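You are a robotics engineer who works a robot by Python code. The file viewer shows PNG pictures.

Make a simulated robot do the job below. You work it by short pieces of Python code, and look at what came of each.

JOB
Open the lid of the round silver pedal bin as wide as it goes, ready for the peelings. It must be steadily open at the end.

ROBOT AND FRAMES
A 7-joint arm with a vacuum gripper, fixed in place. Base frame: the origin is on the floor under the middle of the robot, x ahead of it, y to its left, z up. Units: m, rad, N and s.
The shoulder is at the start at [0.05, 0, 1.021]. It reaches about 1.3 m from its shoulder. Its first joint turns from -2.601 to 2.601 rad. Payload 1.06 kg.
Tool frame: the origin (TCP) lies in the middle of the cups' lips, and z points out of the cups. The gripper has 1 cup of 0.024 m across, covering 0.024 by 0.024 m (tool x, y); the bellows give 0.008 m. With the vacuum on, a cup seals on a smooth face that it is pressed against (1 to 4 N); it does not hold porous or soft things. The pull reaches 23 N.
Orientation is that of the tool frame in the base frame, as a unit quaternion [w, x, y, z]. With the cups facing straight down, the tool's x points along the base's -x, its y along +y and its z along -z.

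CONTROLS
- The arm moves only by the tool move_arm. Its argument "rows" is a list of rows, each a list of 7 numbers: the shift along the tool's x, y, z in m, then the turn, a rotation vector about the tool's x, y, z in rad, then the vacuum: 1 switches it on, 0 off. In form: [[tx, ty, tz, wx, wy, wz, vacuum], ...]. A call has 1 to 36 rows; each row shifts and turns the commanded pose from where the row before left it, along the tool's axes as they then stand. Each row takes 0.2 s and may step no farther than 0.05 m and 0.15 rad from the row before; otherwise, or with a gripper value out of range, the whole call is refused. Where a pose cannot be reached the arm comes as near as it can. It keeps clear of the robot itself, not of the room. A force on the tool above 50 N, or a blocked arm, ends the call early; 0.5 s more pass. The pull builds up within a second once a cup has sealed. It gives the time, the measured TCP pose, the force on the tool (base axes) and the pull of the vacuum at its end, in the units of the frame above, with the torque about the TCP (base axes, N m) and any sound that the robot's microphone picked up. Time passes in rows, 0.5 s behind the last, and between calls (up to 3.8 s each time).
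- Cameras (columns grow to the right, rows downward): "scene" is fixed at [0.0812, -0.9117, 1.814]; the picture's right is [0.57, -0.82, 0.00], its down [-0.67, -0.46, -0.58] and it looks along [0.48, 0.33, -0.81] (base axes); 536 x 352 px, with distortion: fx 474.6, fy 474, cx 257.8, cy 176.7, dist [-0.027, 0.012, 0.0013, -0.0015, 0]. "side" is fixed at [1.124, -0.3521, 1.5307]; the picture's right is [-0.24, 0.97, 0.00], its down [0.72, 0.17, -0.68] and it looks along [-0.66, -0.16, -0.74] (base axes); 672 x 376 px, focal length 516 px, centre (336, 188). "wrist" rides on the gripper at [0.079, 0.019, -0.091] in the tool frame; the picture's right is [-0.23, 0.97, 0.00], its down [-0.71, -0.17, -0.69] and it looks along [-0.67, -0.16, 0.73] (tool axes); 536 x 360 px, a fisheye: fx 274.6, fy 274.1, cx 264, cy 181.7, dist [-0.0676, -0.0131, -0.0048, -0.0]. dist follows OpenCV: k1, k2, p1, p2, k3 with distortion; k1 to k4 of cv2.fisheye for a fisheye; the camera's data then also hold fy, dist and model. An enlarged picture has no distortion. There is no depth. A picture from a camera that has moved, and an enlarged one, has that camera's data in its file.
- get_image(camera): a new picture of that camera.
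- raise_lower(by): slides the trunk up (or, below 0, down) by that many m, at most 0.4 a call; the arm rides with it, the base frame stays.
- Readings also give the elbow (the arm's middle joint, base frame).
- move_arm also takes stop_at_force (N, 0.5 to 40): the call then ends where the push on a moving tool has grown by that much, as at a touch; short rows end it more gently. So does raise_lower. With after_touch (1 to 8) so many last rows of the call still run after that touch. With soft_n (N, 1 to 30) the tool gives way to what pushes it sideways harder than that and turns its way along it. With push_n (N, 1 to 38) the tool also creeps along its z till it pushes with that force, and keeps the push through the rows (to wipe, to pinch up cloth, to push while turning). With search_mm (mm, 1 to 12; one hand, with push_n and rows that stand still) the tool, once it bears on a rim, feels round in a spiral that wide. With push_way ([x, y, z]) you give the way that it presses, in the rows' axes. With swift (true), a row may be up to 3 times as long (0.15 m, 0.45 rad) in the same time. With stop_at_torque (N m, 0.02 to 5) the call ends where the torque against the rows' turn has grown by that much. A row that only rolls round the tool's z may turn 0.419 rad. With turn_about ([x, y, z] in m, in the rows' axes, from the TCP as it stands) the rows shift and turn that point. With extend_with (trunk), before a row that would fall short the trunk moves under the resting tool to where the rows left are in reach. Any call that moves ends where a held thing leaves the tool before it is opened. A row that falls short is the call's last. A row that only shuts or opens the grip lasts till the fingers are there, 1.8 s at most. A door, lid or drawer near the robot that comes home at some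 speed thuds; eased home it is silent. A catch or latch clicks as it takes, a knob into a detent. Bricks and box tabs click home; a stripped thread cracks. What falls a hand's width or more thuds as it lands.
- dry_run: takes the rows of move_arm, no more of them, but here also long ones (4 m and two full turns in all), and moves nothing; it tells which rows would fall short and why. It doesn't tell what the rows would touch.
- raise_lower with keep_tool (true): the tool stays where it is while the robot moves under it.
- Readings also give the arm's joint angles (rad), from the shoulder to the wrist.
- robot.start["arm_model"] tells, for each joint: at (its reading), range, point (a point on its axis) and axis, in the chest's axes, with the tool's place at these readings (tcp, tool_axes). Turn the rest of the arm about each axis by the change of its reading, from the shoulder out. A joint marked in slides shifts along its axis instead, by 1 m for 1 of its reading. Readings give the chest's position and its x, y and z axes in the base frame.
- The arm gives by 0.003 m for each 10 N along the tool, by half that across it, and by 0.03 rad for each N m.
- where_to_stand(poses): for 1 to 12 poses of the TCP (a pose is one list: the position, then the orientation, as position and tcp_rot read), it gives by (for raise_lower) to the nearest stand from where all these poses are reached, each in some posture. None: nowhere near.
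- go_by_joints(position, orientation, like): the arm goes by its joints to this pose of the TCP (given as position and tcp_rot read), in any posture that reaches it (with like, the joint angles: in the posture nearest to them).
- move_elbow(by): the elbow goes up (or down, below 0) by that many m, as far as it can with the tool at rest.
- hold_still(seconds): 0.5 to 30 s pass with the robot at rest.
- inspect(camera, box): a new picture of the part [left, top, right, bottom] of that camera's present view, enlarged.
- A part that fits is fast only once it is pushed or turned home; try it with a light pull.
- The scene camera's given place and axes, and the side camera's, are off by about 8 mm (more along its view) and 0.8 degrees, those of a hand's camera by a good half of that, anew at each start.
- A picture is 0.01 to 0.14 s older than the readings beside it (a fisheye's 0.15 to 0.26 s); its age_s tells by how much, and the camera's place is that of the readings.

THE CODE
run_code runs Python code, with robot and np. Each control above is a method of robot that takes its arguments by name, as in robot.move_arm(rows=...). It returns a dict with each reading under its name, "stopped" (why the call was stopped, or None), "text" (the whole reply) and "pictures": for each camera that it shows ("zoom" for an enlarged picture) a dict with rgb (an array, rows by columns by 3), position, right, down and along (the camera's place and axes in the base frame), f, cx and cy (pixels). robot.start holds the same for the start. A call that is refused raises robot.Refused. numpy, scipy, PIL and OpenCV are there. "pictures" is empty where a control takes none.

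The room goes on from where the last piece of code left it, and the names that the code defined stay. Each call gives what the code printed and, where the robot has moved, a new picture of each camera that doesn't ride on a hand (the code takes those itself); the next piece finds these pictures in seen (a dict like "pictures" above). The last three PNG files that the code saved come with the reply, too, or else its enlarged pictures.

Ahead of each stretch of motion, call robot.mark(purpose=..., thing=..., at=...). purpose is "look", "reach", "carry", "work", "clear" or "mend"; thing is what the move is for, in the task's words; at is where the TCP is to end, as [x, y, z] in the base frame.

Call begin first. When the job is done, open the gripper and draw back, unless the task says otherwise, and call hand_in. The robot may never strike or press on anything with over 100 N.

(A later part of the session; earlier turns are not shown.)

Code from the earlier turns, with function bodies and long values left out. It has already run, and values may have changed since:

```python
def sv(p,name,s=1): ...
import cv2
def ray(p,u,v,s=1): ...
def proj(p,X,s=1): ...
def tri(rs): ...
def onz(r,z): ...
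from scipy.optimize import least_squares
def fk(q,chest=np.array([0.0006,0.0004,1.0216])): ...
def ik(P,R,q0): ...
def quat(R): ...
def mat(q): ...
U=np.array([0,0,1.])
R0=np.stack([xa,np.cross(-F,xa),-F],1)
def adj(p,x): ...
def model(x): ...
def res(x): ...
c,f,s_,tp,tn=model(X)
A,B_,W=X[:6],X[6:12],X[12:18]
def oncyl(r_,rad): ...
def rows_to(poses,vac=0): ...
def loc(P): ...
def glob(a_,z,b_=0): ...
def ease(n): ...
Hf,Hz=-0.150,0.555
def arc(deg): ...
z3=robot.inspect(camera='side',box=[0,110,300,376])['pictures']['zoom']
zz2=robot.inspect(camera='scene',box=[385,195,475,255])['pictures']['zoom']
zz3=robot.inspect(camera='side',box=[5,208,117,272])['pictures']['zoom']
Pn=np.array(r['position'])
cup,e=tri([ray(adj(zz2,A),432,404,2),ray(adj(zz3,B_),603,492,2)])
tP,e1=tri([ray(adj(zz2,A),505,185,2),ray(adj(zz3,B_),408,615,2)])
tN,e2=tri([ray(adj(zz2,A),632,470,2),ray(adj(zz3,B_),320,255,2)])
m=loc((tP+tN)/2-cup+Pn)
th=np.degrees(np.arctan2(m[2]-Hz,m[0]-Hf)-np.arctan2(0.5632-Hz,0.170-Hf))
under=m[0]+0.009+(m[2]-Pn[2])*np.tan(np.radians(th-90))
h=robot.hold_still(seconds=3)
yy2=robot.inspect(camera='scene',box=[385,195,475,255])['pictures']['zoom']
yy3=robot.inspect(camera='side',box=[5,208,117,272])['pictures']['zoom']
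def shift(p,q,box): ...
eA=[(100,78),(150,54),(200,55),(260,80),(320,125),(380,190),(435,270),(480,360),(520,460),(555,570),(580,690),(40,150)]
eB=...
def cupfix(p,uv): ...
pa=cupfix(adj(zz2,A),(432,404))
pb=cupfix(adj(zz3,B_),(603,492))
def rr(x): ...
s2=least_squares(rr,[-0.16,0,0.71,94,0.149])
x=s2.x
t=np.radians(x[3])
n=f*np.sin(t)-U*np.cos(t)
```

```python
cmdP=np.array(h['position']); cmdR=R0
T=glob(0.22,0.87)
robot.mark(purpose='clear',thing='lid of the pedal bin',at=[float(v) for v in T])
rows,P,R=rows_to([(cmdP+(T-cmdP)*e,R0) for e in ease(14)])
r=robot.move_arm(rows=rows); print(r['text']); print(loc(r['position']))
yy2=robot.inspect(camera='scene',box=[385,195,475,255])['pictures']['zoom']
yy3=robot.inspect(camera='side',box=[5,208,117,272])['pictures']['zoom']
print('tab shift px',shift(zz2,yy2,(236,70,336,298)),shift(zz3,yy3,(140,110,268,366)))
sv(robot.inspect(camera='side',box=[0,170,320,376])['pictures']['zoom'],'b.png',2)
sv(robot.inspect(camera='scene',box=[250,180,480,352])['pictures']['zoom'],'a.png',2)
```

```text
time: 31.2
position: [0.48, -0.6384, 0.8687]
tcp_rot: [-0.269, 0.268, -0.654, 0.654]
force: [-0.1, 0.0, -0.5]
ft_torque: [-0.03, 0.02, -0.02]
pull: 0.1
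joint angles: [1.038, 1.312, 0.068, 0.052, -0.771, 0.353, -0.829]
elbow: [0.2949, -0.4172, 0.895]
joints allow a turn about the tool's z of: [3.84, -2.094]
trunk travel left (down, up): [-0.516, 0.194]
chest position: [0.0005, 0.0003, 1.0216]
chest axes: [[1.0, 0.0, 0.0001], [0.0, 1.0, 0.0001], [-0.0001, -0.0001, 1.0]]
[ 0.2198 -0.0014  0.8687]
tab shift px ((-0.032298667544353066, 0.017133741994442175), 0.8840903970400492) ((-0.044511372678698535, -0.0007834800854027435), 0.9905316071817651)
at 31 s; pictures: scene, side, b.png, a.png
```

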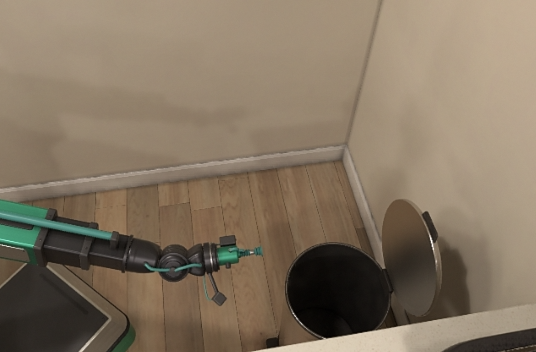

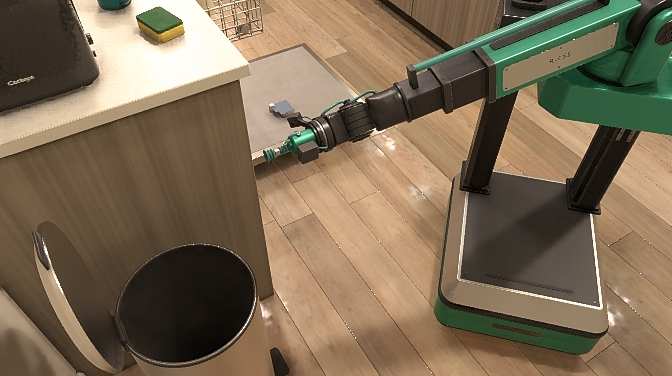

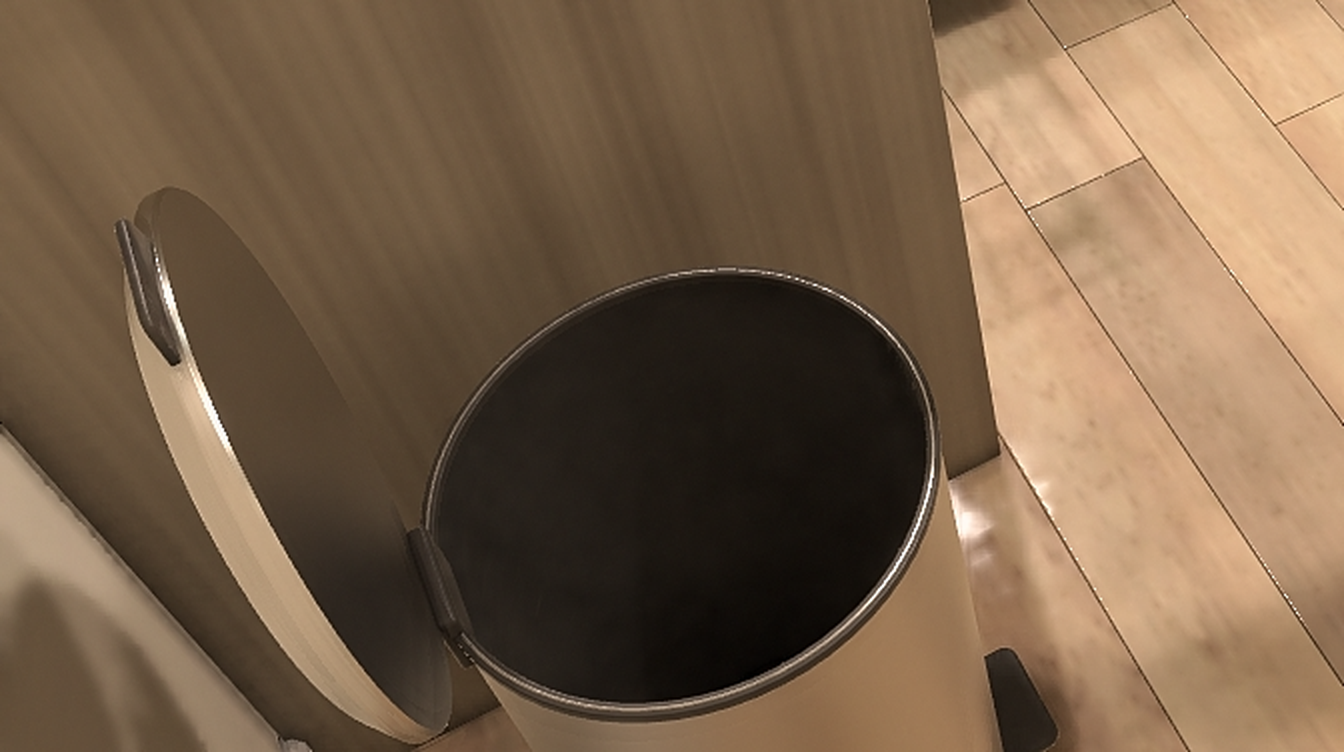

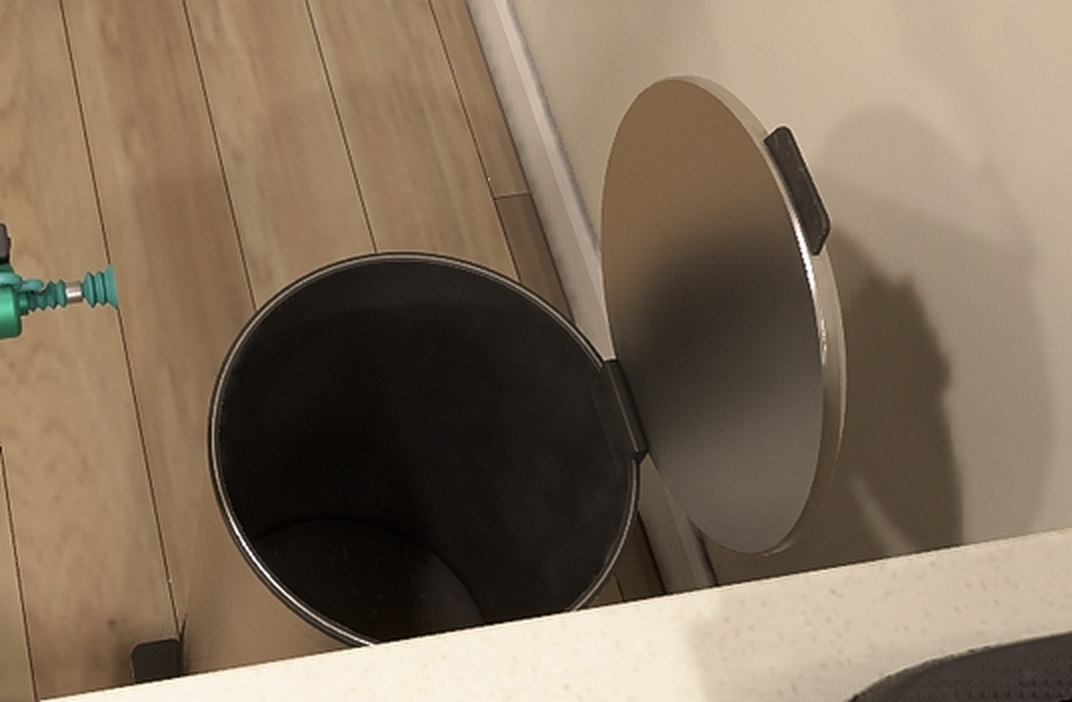

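Request:
hand_in()

```text
Handed in.
```

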